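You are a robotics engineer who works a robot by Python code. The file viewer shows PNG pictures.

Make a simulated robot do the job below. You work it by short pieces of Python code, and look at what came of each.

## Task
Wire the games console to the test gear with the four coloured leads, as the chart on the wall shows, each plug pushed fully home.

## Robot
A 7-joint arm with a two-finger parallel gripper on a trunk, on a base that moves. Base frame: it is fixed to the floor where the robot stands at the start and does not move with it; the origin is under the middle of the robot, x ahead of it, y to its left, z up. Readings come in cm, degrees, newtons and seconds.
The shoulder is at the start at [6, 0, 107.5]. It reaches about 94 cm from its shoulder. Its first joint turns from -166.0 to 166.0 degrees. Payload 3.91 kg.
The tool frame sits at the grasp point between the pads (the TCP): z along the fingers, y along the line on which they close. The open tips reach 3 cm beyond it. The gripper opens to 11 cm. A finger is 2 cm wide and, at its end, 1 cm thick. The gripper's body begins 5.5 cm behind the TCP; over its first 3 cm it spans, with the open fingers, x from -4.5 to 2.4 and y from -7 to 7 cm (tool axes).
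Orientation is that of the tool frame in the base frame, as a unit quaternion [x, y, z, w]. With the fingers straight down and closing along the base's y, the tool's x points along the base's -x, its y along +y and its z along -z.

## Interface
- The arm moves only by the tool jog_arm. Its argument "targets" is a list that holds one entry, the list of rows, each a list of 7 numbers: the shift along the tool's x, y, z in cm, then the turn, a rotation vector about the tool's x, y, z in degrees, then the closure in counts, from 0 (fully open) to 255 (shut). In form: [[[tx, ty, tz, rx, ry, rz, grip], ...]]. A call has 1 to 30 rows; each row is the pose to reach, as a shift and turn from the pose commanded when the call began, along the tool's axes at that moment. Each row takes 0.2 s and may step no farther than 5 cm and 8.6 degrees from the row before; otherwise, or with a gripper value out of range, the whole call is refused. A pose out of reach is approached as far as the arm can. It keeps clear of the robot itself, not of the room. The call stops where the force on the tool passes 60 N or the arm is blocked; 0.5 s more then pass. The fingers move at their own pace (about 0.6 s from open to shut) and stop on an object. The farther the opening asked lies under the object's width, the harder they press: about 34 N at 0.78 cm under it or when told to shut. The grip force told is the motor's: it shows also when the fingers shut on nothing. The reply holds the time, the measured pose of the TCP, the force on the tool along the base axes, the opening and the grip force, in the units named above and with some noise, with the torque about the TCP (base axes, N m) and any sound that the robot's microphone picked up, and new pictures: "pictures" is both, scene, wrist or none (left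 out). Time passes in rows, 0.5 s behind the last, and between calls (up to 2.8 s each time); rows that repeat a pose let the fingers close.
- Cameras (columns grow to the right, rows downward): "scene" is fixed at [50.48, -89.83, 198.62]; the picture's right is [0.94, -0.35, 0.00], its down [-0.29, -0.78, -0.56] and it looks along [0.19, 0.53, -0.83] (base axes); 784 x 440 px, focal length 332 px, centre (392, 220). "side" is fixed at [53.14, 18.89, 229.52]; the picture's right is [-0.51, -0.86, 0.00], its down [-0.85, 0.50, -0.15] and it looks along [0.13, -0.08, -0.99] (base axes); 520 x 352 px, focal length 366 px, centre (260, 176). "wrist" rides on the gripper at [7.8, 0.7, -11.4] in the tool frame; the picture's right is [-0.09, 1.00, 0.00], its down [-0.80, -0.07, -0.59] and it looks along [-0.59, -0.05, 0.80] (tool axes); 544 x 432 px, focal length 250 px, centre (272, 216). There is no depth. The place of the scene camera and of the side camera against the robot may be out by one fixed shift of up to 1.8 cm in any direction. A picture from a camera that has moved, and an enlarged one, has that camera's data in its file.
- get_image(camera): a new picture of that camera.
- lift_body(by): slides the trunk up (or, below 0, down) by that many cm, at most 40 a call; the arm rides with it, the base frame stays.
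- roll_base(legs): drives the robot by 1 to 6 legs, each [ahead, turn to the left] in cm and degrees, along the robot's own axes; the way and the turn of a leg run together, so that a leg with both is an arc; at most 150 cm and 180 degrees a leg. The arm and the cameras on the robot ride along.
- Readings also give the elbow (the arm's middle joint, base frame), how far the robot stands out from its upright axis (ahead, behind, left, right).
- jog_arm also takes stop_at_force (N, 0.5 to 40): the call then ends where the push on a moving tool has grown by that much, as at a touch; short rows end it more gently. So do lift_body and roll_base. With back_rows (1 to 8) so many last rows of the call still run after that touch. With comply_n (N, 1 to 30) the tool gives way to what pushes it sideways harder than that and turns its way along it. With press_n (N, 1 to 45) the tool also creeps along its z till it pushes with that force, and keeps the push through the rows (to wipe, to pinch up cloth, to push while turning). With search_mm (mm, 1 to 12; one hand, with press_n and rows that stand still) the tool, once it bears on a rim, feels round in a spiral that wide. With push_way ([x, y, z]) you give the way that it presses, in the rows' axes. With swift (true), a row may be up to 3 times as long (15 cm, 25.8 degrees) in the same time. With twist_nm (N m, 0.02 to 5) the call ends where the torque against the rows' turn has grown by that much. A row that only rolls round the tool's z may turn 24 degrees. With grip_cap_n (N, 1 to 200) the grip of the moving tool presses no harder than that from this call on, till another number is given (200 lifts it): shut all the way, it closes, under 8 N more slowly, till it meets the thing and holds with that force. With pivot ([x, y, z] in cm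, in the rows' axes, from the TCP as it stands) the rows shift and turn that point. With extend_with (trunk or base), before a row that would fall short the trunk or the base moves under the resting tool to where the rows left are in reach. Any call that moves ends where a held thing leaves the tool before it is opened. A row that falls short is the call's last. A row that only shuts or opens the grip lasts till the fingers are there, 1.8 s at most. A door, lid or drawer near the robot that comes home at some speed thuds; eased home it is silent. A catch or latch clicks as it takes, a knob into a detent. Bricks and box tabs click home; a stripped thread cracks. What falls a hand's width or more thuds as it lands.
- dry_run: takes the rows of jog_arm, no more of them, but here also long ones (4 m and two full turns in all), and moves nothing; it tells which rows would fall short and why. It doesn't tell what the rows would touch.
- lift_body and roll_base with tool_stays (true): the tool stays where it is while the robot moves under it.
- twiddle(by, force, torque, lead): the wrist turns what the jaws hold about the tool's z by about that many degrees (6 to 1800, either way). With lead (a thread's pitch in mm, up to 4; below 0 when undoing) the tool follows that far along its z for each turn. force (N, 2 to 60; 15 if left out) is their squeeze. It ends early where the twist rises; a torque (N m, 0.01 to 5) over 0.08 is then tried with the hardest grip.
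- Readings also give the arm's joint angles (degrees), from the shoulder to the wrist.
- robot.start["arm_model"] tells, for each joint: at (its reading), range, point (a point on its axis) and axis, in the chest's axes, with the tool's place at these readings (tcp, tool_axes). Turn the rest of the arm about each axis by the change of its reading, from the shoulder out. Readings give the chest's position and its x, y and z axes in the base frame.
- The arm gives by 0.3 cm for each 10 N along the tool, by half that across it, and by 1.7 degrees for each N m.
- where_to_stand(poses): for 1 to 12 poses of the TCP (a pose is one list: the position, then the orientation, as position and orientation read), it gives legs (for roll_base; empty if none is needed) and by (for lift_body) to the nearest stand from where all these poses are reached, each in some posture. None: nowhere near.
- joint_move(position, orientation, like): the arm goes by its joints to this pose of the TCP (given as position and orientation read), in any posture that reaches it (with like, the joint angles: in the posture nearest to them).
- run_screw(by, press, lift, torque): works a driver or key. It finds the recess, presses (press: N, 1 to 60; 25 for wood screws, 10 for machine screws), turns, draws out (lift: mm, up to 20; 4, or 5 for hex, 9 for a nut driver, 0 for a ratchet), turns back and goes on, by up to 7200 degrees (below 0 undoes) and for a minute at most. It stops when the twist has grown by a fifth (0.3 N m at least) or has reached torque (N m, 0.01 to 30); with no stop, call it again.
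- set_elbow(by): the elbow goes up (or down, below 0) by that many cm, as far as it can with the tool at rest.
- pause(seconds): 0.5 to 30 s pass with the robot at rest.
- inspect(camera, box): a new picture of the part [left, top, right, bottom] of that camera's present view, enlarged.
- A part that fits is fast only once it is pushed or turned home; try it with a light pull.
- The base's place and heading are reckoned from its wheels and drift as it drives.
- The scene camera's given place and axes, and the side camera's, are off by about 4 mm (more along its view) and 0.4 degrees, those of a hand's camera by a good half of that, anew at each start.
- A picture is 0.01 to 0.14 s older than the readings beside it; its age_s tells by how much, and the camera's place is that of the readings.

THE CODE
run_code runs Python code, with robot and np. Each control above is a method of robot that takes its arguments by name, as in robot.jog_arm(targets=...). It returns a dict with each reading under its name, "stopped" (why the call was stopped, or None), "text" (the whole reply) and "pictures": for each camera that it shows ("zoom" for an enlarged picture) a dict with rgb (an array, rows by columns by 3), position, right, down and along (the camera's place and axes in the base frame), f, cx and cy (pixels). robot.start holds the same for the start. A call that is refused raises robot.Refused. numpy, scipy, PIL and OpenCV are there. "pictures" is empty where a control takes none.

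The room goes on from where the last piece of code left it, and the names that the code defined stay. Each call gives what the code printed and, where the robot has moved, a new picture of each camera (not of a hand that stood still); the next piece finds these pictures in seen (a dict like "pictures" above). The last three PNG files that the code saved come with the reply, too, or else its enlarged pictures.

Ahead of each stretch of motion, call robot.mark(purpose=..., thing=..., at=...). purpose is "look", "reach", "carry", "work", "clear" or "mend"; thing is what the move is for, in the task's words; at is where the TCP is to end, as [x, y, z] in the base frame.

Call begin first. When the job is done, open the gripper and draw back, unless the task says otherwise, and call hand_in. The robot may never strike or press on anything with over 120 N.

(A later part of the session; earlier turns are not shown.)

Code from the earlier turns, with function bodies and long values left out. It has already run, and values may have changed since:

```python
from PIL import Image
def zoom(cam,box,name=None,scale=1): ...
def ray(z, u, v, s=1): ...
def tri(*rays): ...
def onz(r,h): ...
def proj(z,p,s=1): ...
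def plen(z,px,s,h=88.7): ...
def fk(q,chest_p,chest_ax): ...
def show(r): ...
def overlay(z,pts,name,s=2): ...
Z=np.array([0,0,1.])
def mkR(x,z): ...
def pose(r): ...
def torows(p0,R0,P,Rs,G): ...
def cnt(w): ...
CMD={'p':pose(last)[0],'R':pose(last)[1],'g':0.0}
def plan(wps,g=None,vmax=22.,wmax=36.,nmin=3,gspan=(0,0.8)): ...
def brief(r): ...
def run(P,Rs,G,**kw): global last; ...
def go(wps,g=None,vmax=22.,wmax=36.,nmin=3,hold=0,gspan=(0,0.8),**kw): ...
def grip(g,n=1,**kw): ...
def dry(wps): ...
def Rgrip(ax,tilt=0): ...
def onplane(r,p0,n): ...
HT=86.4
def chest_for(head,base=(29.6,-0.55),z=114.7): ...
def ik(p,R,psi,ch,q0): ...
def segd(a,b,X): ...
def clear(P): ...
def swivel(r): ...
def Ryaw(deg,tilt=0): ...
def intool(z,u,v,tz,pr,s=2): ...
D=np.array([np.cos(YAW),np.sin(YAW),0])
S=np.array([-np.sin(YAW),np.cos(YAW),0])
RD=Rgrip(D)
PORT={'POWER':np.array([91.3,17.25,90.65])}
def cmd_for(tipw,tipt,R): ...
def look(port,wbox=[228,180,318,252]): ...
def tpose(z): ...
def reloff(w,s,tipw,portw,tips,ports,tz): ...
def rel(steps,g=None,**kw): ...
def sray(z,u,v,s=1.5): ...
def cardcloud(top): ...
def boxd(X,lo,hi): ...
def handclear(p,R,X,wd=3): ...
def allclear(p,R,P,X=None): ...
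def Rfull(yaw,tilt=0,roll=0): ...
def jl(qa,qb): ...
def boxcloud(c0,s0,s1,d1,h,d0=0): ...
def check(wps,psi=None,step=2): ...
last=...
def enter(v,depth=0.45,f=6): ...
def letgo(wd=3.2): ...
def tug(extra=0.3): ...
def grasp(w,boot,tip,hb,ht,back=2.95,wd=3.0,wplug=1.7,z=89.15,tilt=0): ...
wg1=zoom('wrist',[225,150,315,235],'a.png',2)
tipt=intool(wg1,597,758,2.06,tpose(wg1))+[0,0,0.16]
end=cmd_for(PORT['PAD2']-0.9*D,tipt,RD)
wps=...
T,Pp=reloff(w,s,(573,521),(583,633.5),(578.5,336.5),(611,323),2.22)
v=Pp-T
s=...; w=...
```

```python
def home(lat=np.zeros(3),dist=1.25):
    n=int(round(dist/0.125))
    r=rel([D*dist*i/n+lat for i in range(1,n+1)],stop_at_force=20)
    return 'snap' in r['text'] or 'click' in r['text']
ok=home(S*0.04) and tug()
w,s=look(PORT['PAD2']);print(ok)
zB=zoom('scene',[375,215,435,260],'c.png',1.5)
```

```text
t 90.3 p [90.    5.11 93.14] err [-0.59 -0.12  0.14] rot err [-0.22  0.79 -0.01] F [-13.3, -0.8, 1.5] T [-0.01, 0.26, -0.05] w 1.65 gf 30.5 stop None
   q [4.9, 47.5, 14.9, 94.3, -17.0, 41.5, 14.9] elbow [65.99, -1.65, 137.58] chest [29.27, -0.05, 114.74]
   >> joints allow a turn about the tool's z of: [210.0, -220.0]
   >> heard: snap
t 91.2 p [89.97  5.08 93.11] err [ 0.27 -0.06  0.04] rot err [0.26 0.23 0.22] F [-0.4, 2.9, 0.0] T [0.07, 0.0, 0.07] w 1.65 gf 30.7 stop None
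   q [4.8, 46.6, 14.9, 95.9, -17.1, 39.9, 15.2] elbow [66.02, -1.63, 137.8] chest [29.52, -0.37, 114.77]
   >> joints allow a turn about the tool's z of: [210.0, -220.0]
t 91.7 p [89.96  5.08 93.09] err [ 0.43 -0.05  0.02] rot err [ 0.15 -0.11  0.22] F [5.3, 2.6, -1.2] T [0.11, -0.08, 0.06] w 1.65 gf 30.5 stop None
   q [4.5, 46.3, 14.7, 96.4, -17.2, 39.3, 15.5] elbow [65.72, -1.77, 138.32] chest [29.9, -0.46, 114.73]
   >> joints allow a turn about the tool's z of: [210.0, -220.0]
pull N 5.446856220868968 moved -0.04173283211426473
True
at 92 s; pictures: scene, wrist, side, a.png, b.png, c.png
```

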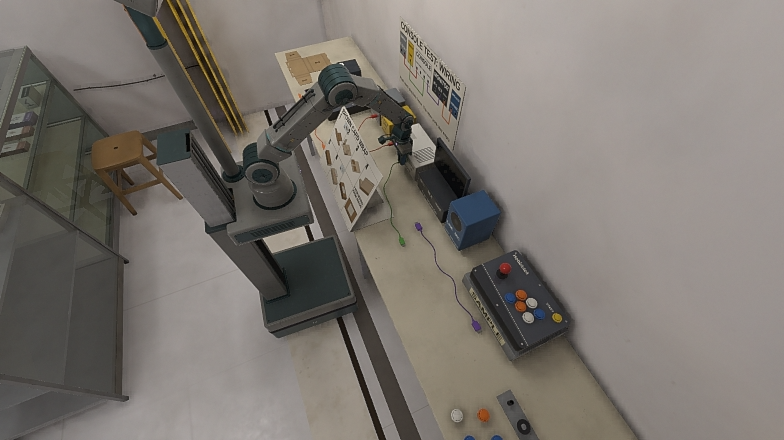

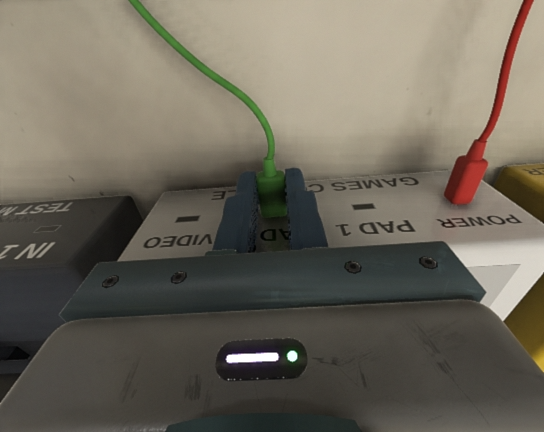

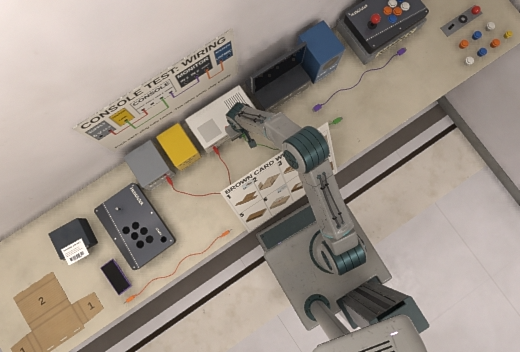

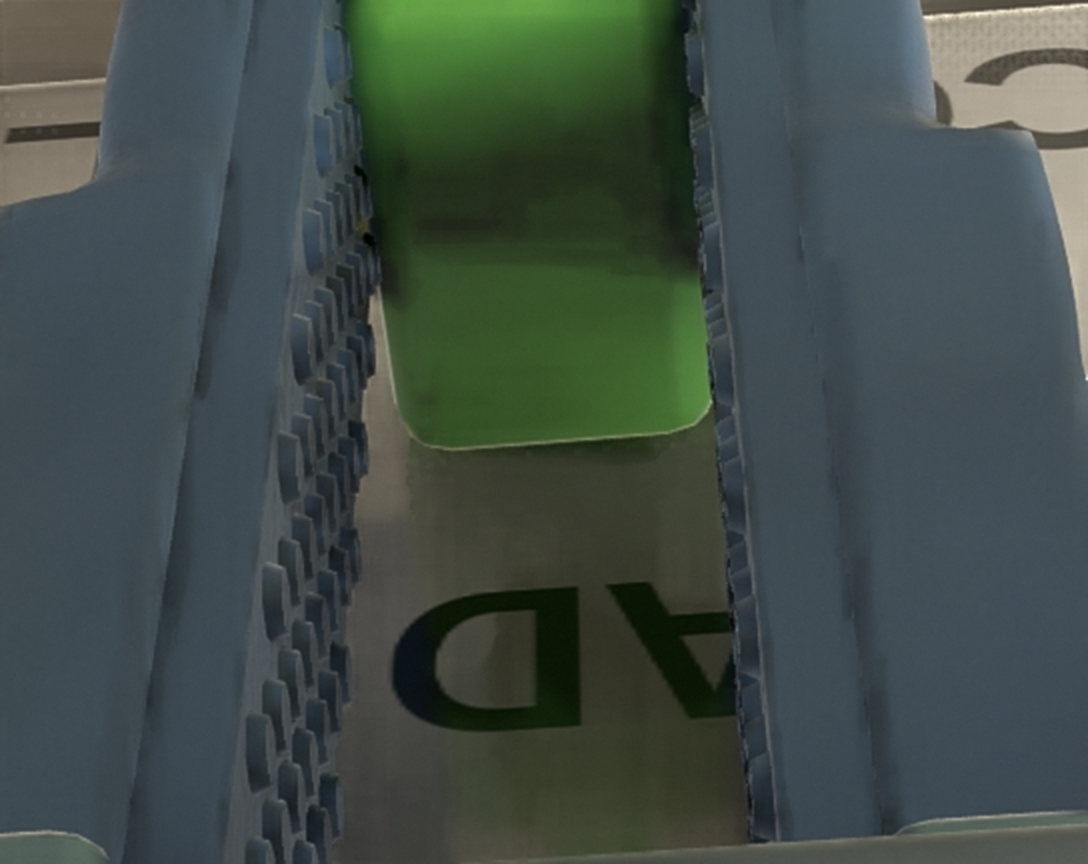

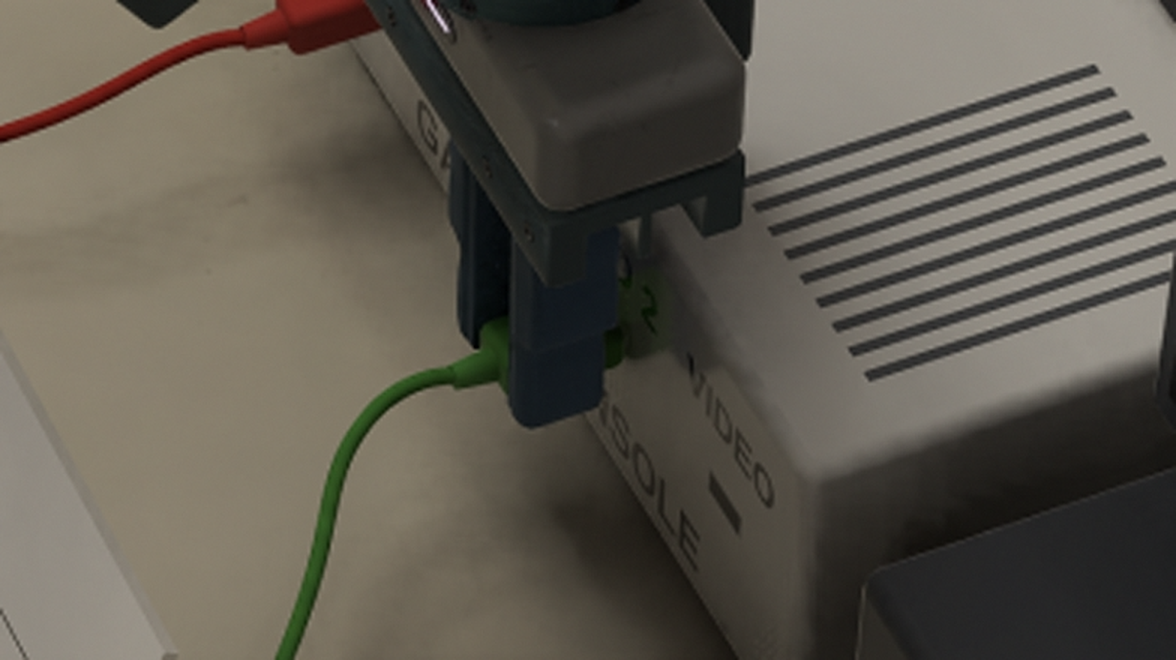

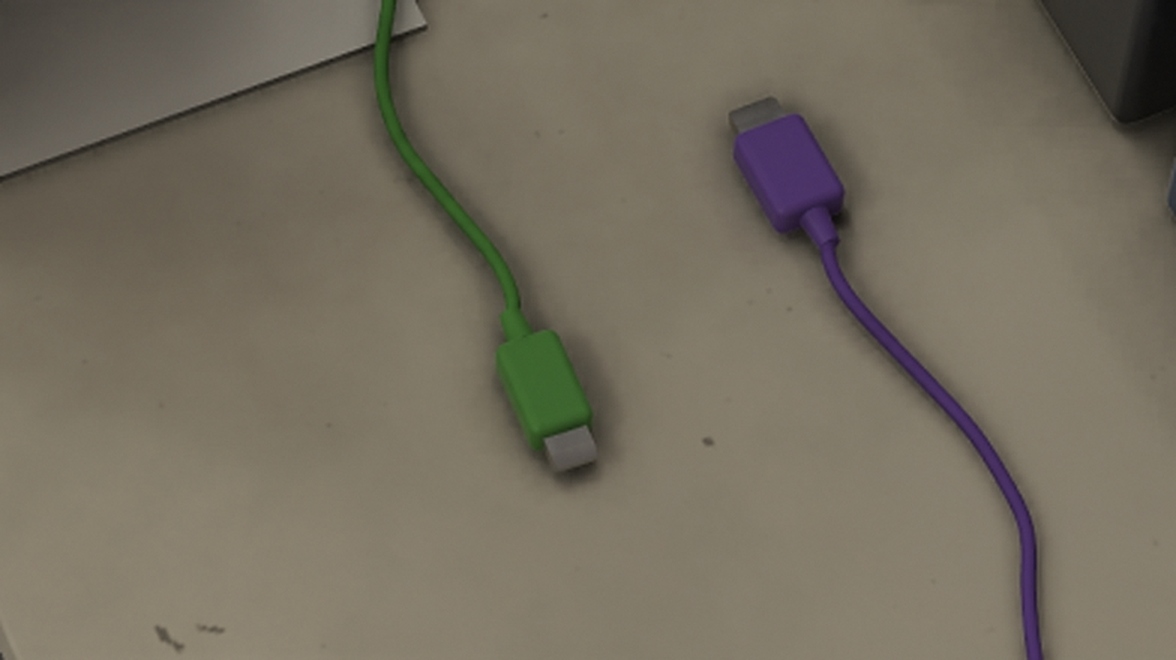

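```python
def letgo(wd=3.2):
    e=(pose(last)[0]-CMD['p'])@D
    return run([CMD['p']+0.6*e*D]*2,[CMD['R']]*2,[cnt(last['gripper_width']+0.3),cnt(wd)])
bG=onz(sray(zB,512,310),HT+0.55);tG=onz(sray(zB,576,464),HT+0.55)
axG=(tG-bG)/np.linalg.norm(tG-bG);yG=np.degrees(np.arctan2(axG[1],axG[0]));print(bG,tG,yG)
gG=tG-axG*2.9;Rg=Rgrip(axG)
wps=[(CMD['p']+Z*4.5,RD),([87.5,-2,99.5],Ryaw(-15)),([85,-22,98.5],Ryaw(-65)),([80,-31,96],Rg),([gG[0],gG[1],93.3],Rg)]
check([([gG[0],gG[1],89.1],Rg)],psi=10,step=100)
if min(check(wps,psi=0),check(wps,psi=22))>2:
    robot.mark(purpose='clear',thing='green lead, plug in console PAD 2',at=[87.5,-2,99.5])
    letgo(3.4)
    robot.mark(purpose='reach',thing='green lead, second plug',at=[gG[0],gG[1],89.15])
    r=go(wps,vmax=20);print(swivel(r))
    w=zoom('wrist',[210,110,335,210]);overlay(w,{'b':bG,'t':tG},'c.png')
```

```text
[ 76.39 -28.6   86.95] [ 76.27 -33.57  86.95] -91.3800619492847
16 rows {'card wrist': (5.8, 15), 'card fore': (5.6, 15), 'gear fing': (1.6, 0), 'gear body': (3.2, 0), 'gear flange': (5.3, 0)}
  q range [  5.  45.  14.  99. -20.  30.  16.] [ 48.  46.  14. 105. -17.  38.  71.]
18 rows {'card cam': (4.2, 4), 'card wrist': (5.6, 17), 'gear fing': (1.4, 0), 'gear body': (4.3, 0)}
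  q range [-6. 35. -0. 97. -0. 33.  3.] [ 37.  43.   0. 106.   0.  43.  55.]
18 rows {'card cam': (4.2, 4), 'card wrist': (5.6, 17), 'gear fing': (1.4, 0), 'gear body': (4.3, 0)}
  q range [ 16.  40.  30.  97. -36.  39.  28.] [ 61.  47.  35. 106. -30.  48.  84.]
t 92.4 p [89.87  5.25 93.19] err [0.08 0.11 0.12] rot err [ 0.15 -0.   -0.24] F [0.1, -0.7, -0.2] T [-0.01, -0.04, 0.04] w 3.38 gf 0.1 stop None
   q [4.5, 46.3, 14.6, 96.2, -17.0, 39.5, 15.8] elbow [65.72, -1.77, 138.32] chest [29.86, -0.5, 114.74]
   >> joints allow a turn about the tool's z of: [210.0, -220.0]
t 96.4 p [ 76.38 -30.73  93.39] err [ 0.04 -0.06  0.09] rot err [ 0.24 -0.08  0.17] F [-0.3, 0.1, -0.9] T [0.0, -0.03, 0.0] w 3.38 gf 0.0 stop None
   q [32.7, 41.1, -5.4, 104.7, 6.4, 34.3, 49.3] elbow [58.63, -15.31, 140.67] chest [29.65, -0.49, 114.67]
   >> joints allow a turn about the tool's z of: [170.0, -280.0]
(np.float64(-3.53071968181499), [28.8, 10.2, 11.6])
at 96 s; pictures: scene, wrist, side, c.png
```

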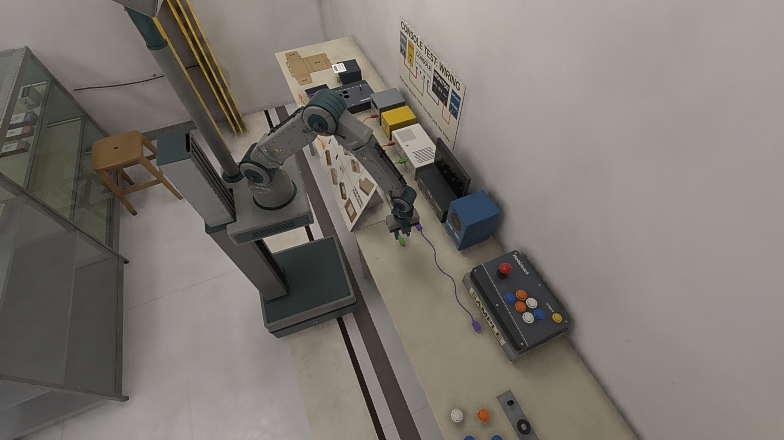

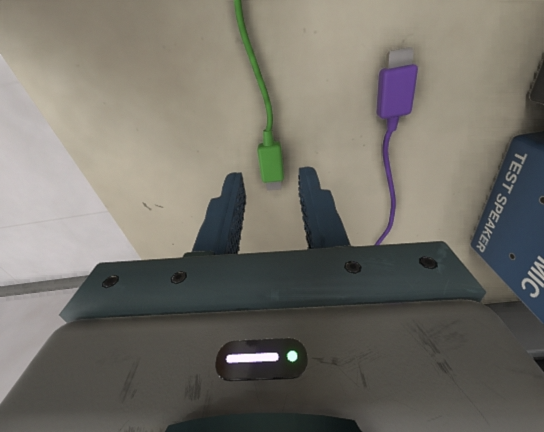

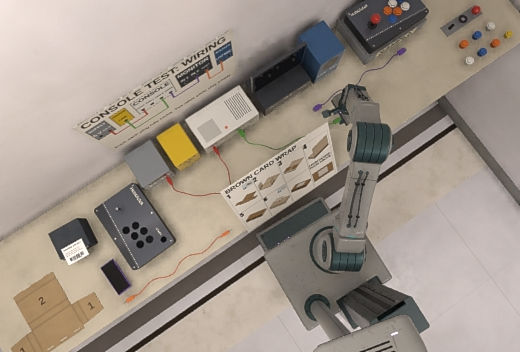

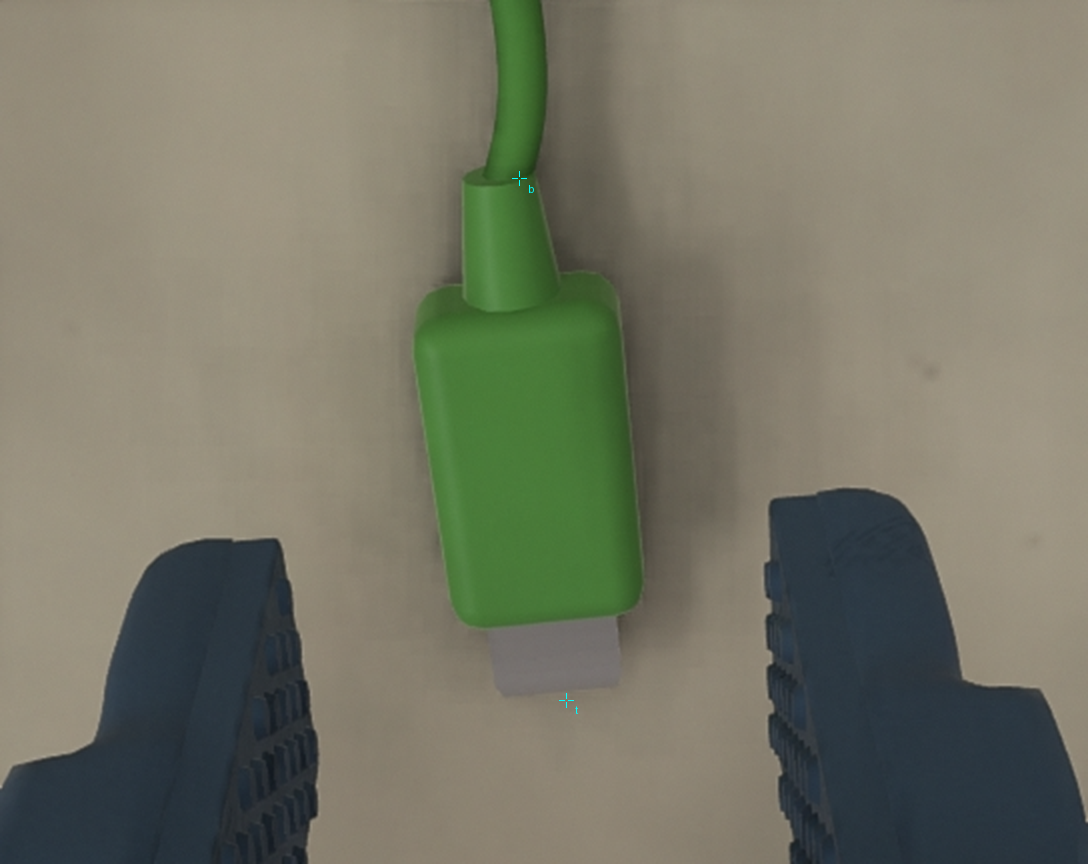

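```python
wpA=zoom('wrist',[340,40,460,140],'b.png',2)
wsp=zoom('wrist',[430,130,544,300],'c.png',2)
grasp(w,(499,176),(560,691),0.55,0.7)
wg2=zoom('wrist',[225,150,315,235],'a.png',2)
```

```text
boot [ 76.22 -28.56  86.95] tip [ 76.22 -33.37  86.95] len 4.8081937888085395 yaw -89.98414310187763
t 97.9 p [ 76.29 -30.34  89.19] err [0.02 0.   0.04] rot err [ 0.24  0.08 -0.26] F [-0.2, 0.2, 0.1] T [0.0, -0.02, -0.01] w 3.08 gf 0.1 stop None
   q [32.8, 45.9, -4.7, 104.4, 6.9, 30.0, 48.2] elbow [60.12, -16.37, 138.41] chest [29.66, -0.49, 114.67]
   >> joints allow a turn about the tool's z of: [170.0, -280.0]
t 99.5 p [ 76.25 -30.33  89.22] err [-0.02  0.01  0.07] rot err [ 0.08  0.24 -0.18] F [-1.1, 0.6, -0.4] T [0.02, 0.0, 0.01] w 1.68 gf 34.2 stop None
   q [32.5, 45.8, -4.9, 104.7, 6.8, 29.7, 48.4] elbow [60.58, -16.28, 138.34] chest [29.65, -0.49, 114.67]
   >> mean force: [-0.05, -0.01, 0.1]
   >> joints allow a turn about the tool's z of: [170.0, -280.0]
at 100 s; pictures: scene, wrist, side, b.png, c.png, a.png
```

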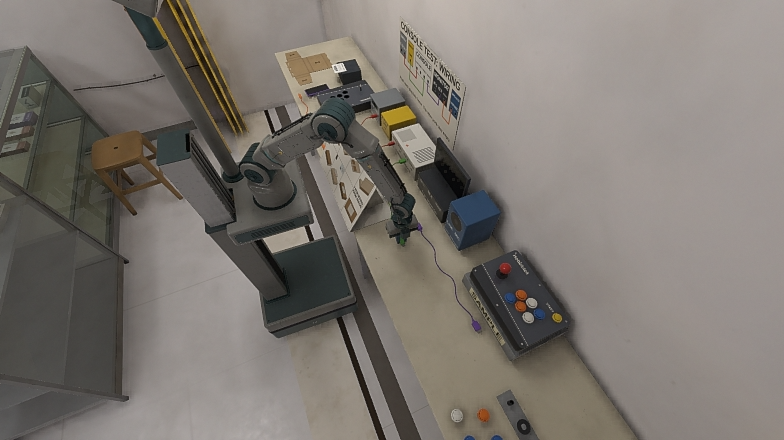

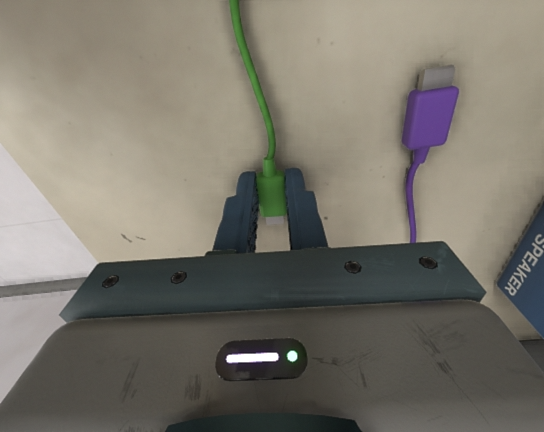

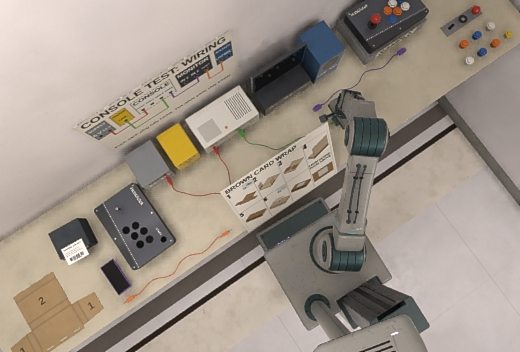

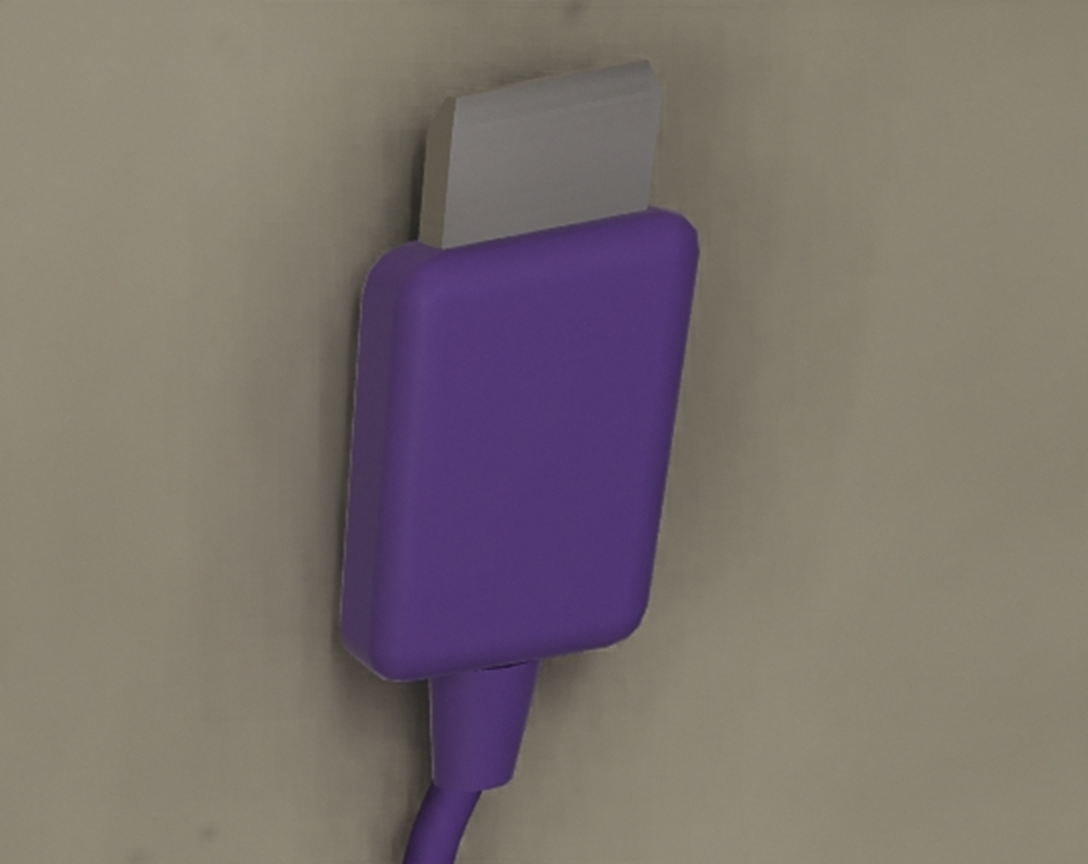

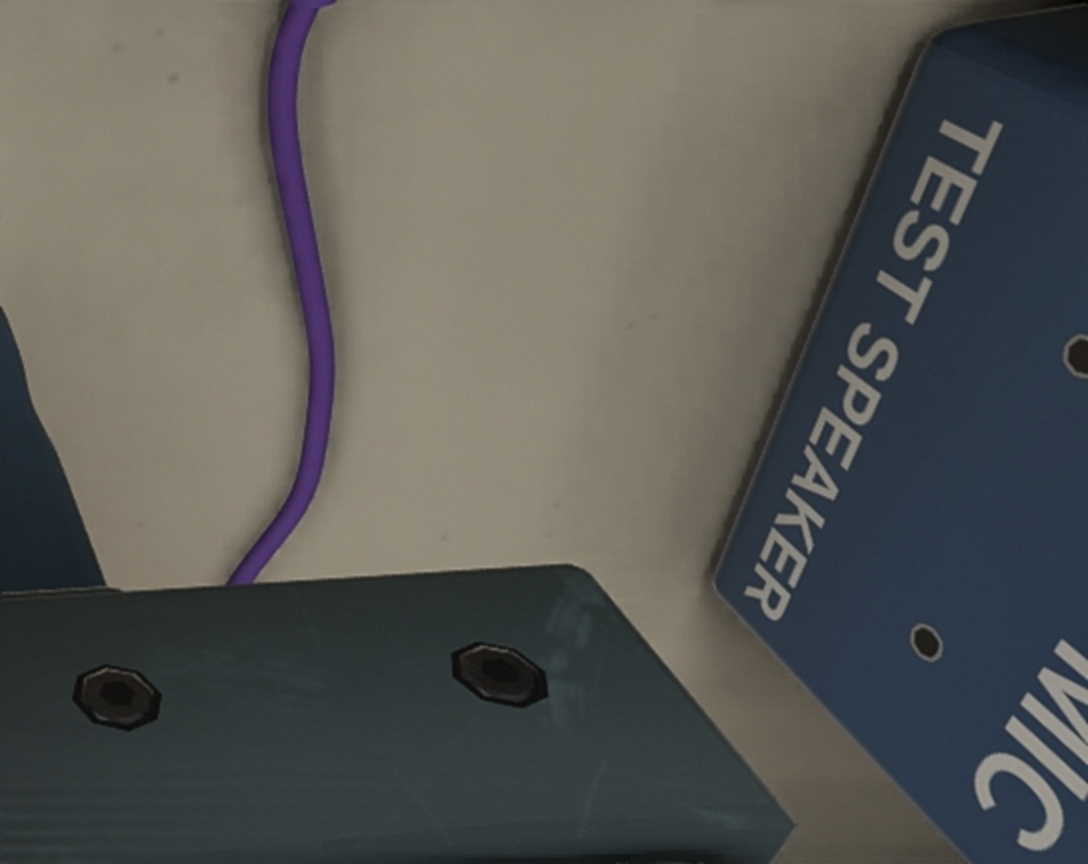

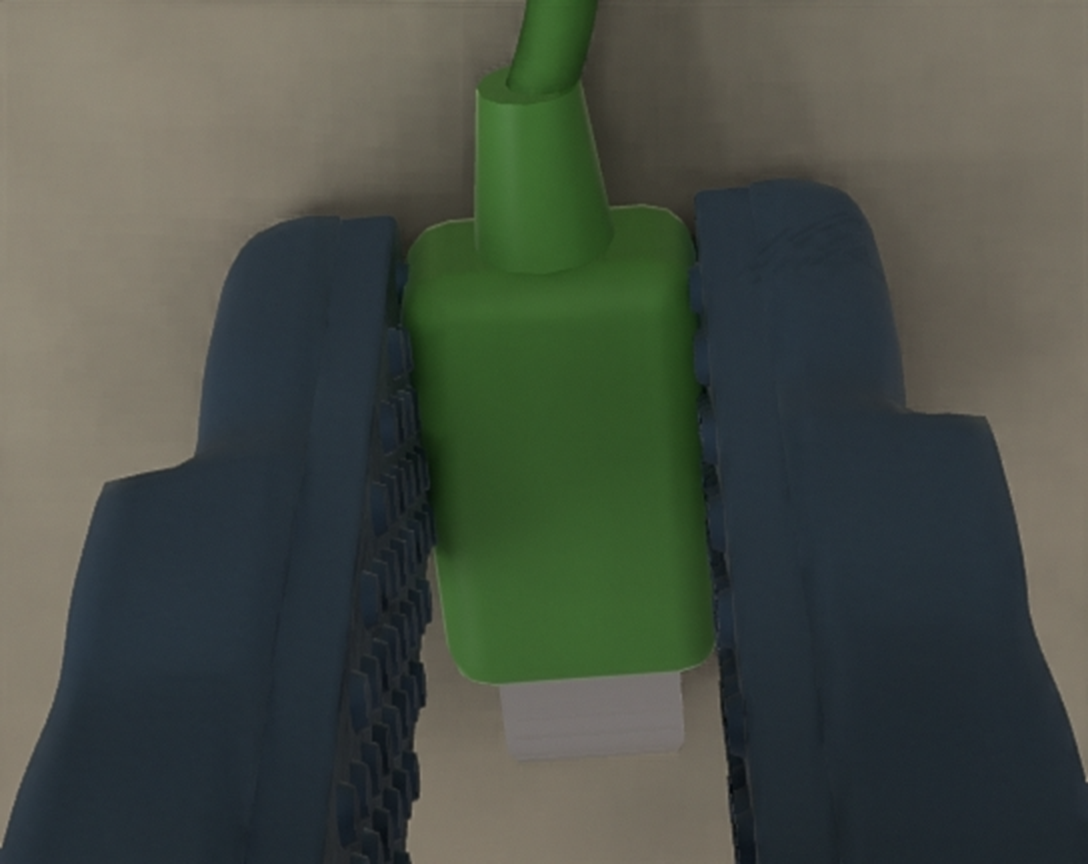

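```python
PORT['LINK']=np.array([90.45,28.35,90.82]);PORT['VIDEO']=np.array([92.26,-0.57,90.82])
tipt=np.array([-2.9,0,2.22])
end=cmd_for(PORT['LINK']-0.8*D,tipt,RD)
wps=[([80,-29,93.5],Ryaw(-85)),([86,-19,99],Ryaw(-55)),([86.3,4,106],Ryaw(-10)),([85.7,23,102],RD),(end[0]-0.5*D+1.5*Z,RD),end]
if min(check(wps,psi=-3),check(wps,psi=18))>2:
    robot.mark(purpose='carry',thing='green lead, plug for tester LINK',at=list(end[0]))
    r=go(wps,vmax=14);print(swivel(r))
    w,s=look(PORT['LINK'])
def crop(s,name='c.png'): Image.fromarray(s['rgb'][185:255,350:440]).resize((1080,840),Image.BICUBIC).point(lambda v:min(255,int(v*2))).save(name)
def cp(u,v): return ((350+u/12)*1.5,(185+v/12)*1.5)
crop(s)
```

```text
21 rows {'card cam': (3.8, 16), 'card wrist': (5.5, 0), 'card fore': (4.5, 0), 'gear fing': (2.8, 20), 'gear body': (1.7, 20), 'gear flange': (4.5, 20)}
  q range [-33.  28.  -7.  87.   4.  30.  12.] [ 33.  50.  -4. 105.   6.  50.  48.]
21 rows {'card cam': (3.8, 16), 'card wrist': (5.5, 0), 'card fore': (5.8, 0), 'gear fing': (2.8, 20), 'gear body': (1.7, 20), 'gear flange': (4.5, 20)}
  q range [-15.  32.  23.  87. -33.  35.  33.] [ 55.  52.  34. 105. -22.  53.  80.]
t 105.8 p [86.58 28.19 93.2 ] err [-0.18  0.06  0.16] rot err [ 0.04 -0.12 -0.13] F [0.5, -0.5, 0.9] T [-0.02, 0.01, -0.01] w 1.68 gf 34.4 stop None
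   q [-18.1, 51.2, 16.5, 86.3, -18.3, 45.2, 38.4] elbow [65.49, 11.07, 135.8] chest [29.22, -0.1, 114.66]
   >> joints allow a turn about the tool's z of: [180.0, -240.0]
(np.float64(12.8891280275513), [22.4, 11.4, 16.3])
at 106 s; pictures: scene, wrist, side, a.png, b.png, c.png
```

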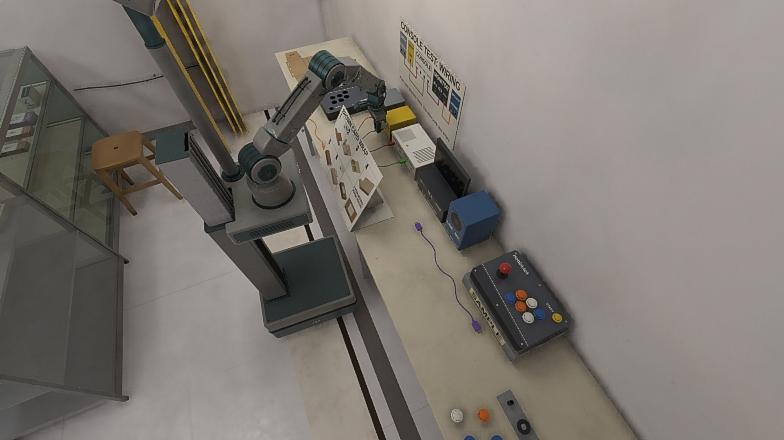

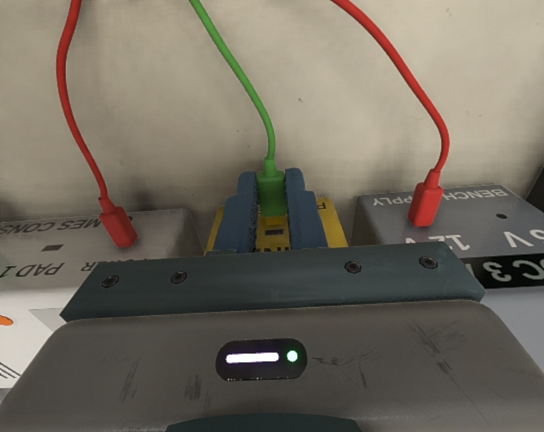

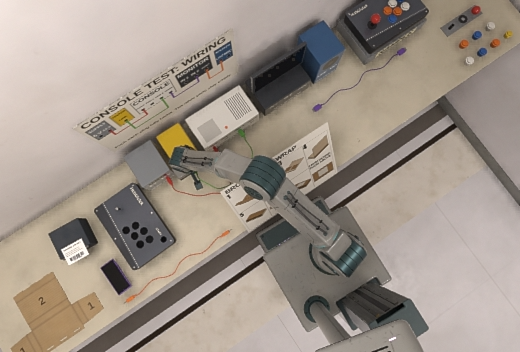

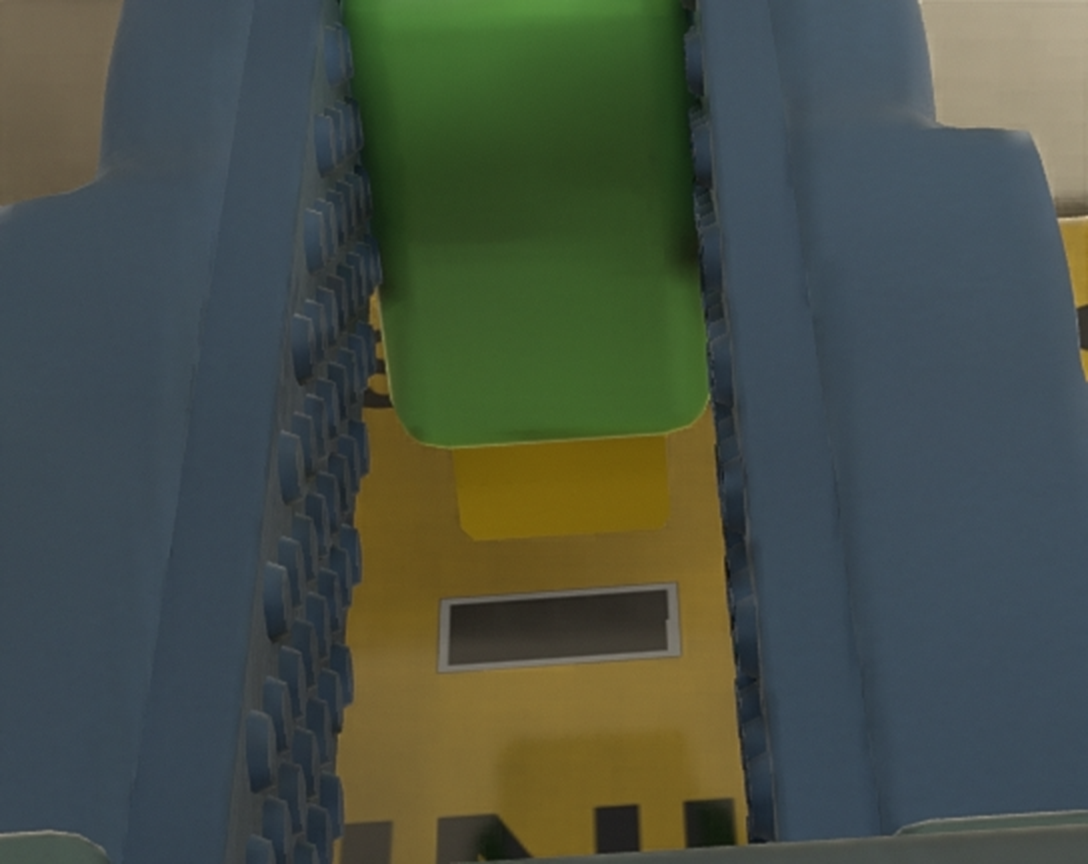

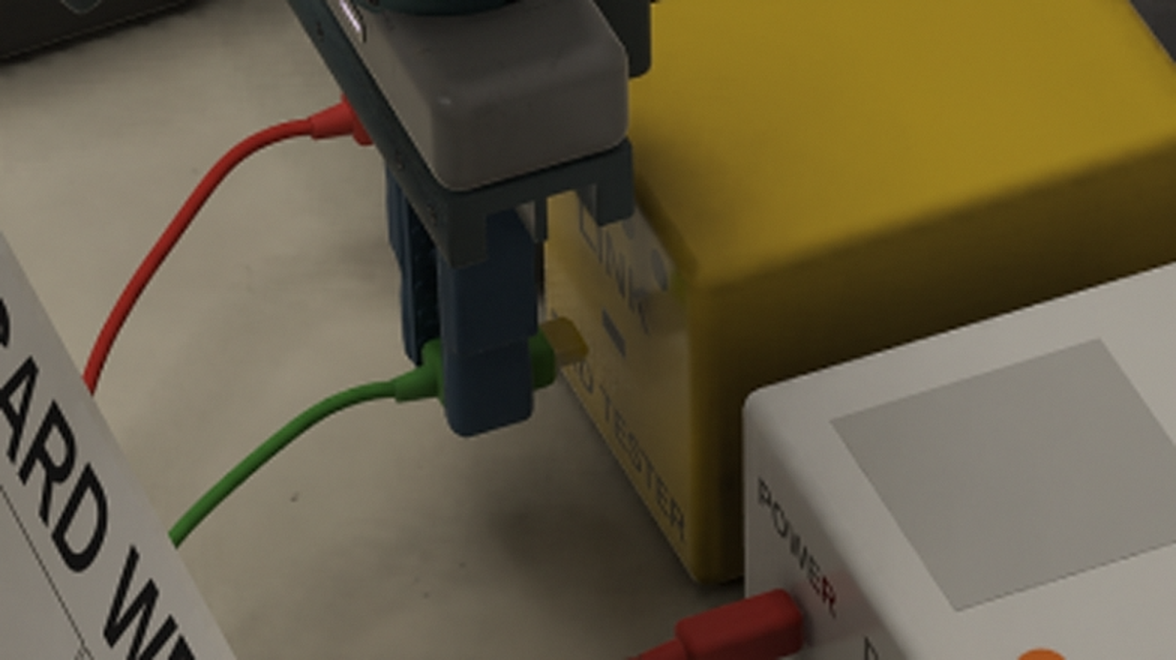

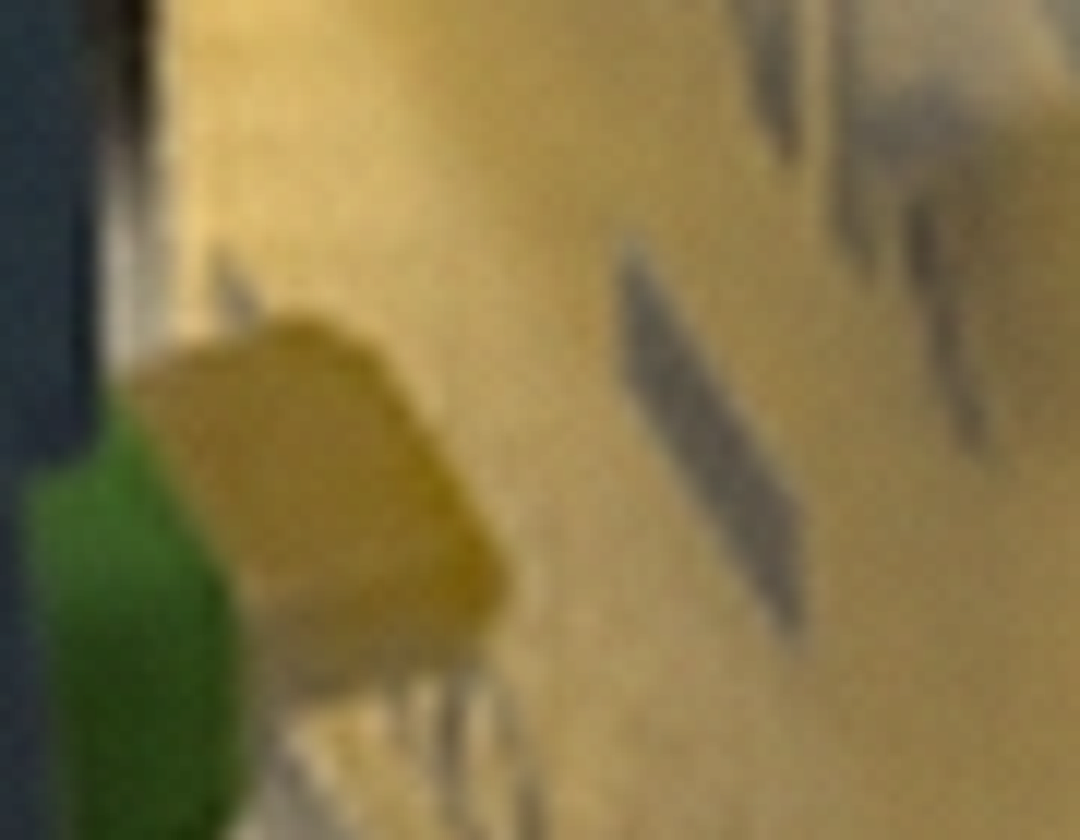

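```python
T,Pp=reloff(w,s,(566,519),(559,627.5),cp(437,472),cp(712,447),2.22)
v=Pp-T
if abs(v@Z)<0.3:
    robot.mark(purpose='work',thing='green lead, plug into tester LINK',at=list(CMD['p']+v+D*0.95))
    r=enter(v)
    w,s=look(PORT['LINK'])
```

```text
tip [89.55 28.25 90.91] tool [-2.89 -0.02  2.22] port [90.43 28.19 90.82] res [0.01 0.01] offset D,S,Z [ 0.88 -0.12 -0.09] scene shift [-0.51 -1.1  -1.41]
t 107.9 p [87.73 28.05 93.07] err [-0.36 -0.04  0.12] rot err [ 0.03  0.34 -0.13] F [-5.3, 0.2, -1.9] T [0.0, 0.18, 0.02] w 1.68 gf 33.7 stop None
   q [-17.6, 52.7, 16.7, 83.3, -18.1, 47.1, 37.2] elbow [66.13, 10.71, 134.7] chest [29.18, -0.08, 114.66]
   >> joints allow a turn about the tool's z of: [180.0, -240.0]
at 108 s; pictures: scene, wrist, side, a.png, b.png
```

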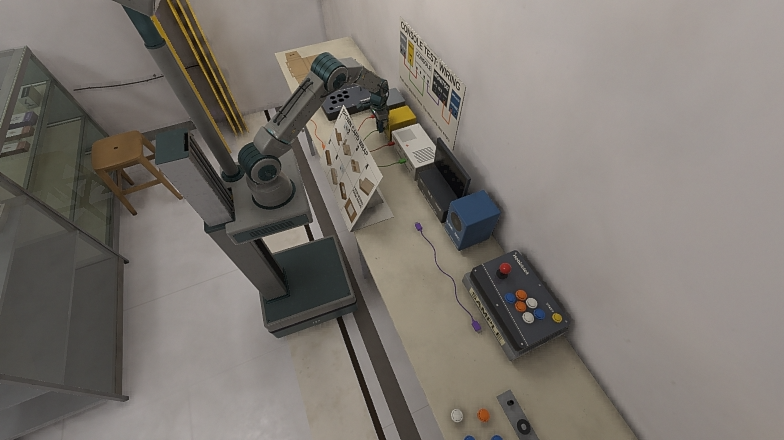

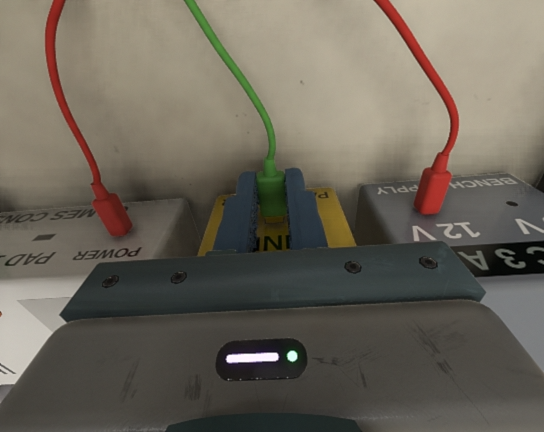

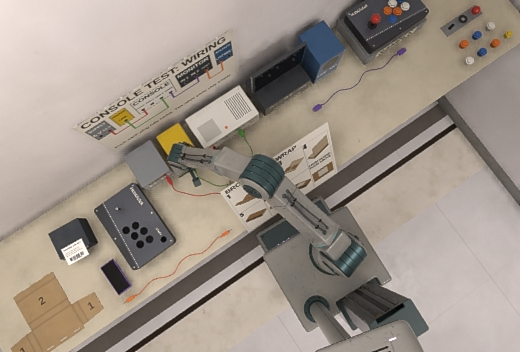

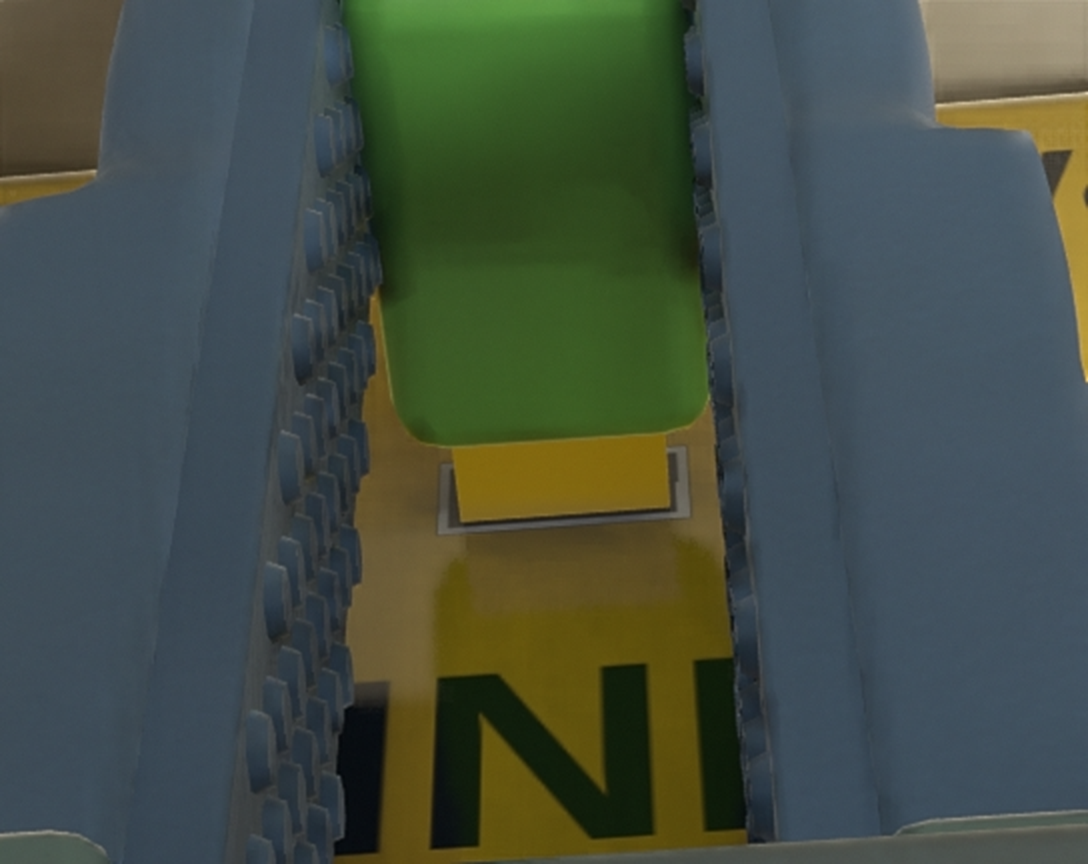

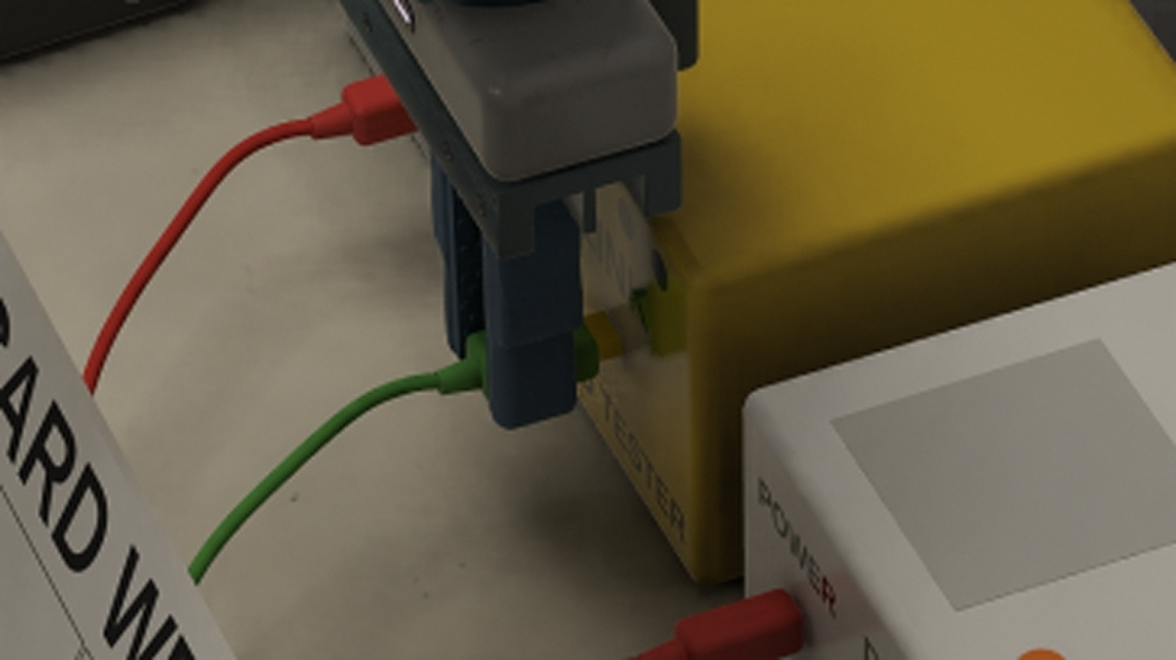

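```python
ok=home(-0.03*Z) and tug(0.25)
w,s=look(PORT['LINK']);print(ok)
```

```text
t 110.2 p [88.32 28.23 93.15] err [-1.01  0.07  0.23] rot err [-0.22  1.02 -0.01] F [-16.7, -3.7, 2.4] T [-0.1, 0.37, -0.02] w 1.68 gf 33.5 stop None
   q [-17.5, 54.1, 16.8, 80.4, -17.8, 49.3, 36.2] elbow [66.63, 10.89, 133.87] chest [29.25, -0.07, 114.79]
   >> joints allow a turn about the tool's z of: [180.0, -230.0]
   >> heard: snap
t 111.3 p [88.27 28.2  93.04] err [0.2  0.05 0.01] rot err [ 0.16 -0.34 -0.13] F [8.0, 1.7, -4.9] T [0.05, -0.06, 0.04] w 1.68 gf 33.5 stop None
   q [-17.9, 52.8, 16.4, 82.8, -18.1, 46.7, 37.2] elbow [65.88, 10.9, 134.9] chest [29.52, 0.02, 114.69]
   >> joints allow a turn about the tool's z of: [180.0, -240.0]
pull N 8.08780326113373 moved -0.05171470904680061
True
at 111 s; pictures: scene, wrist, side, a.png, b.png
```

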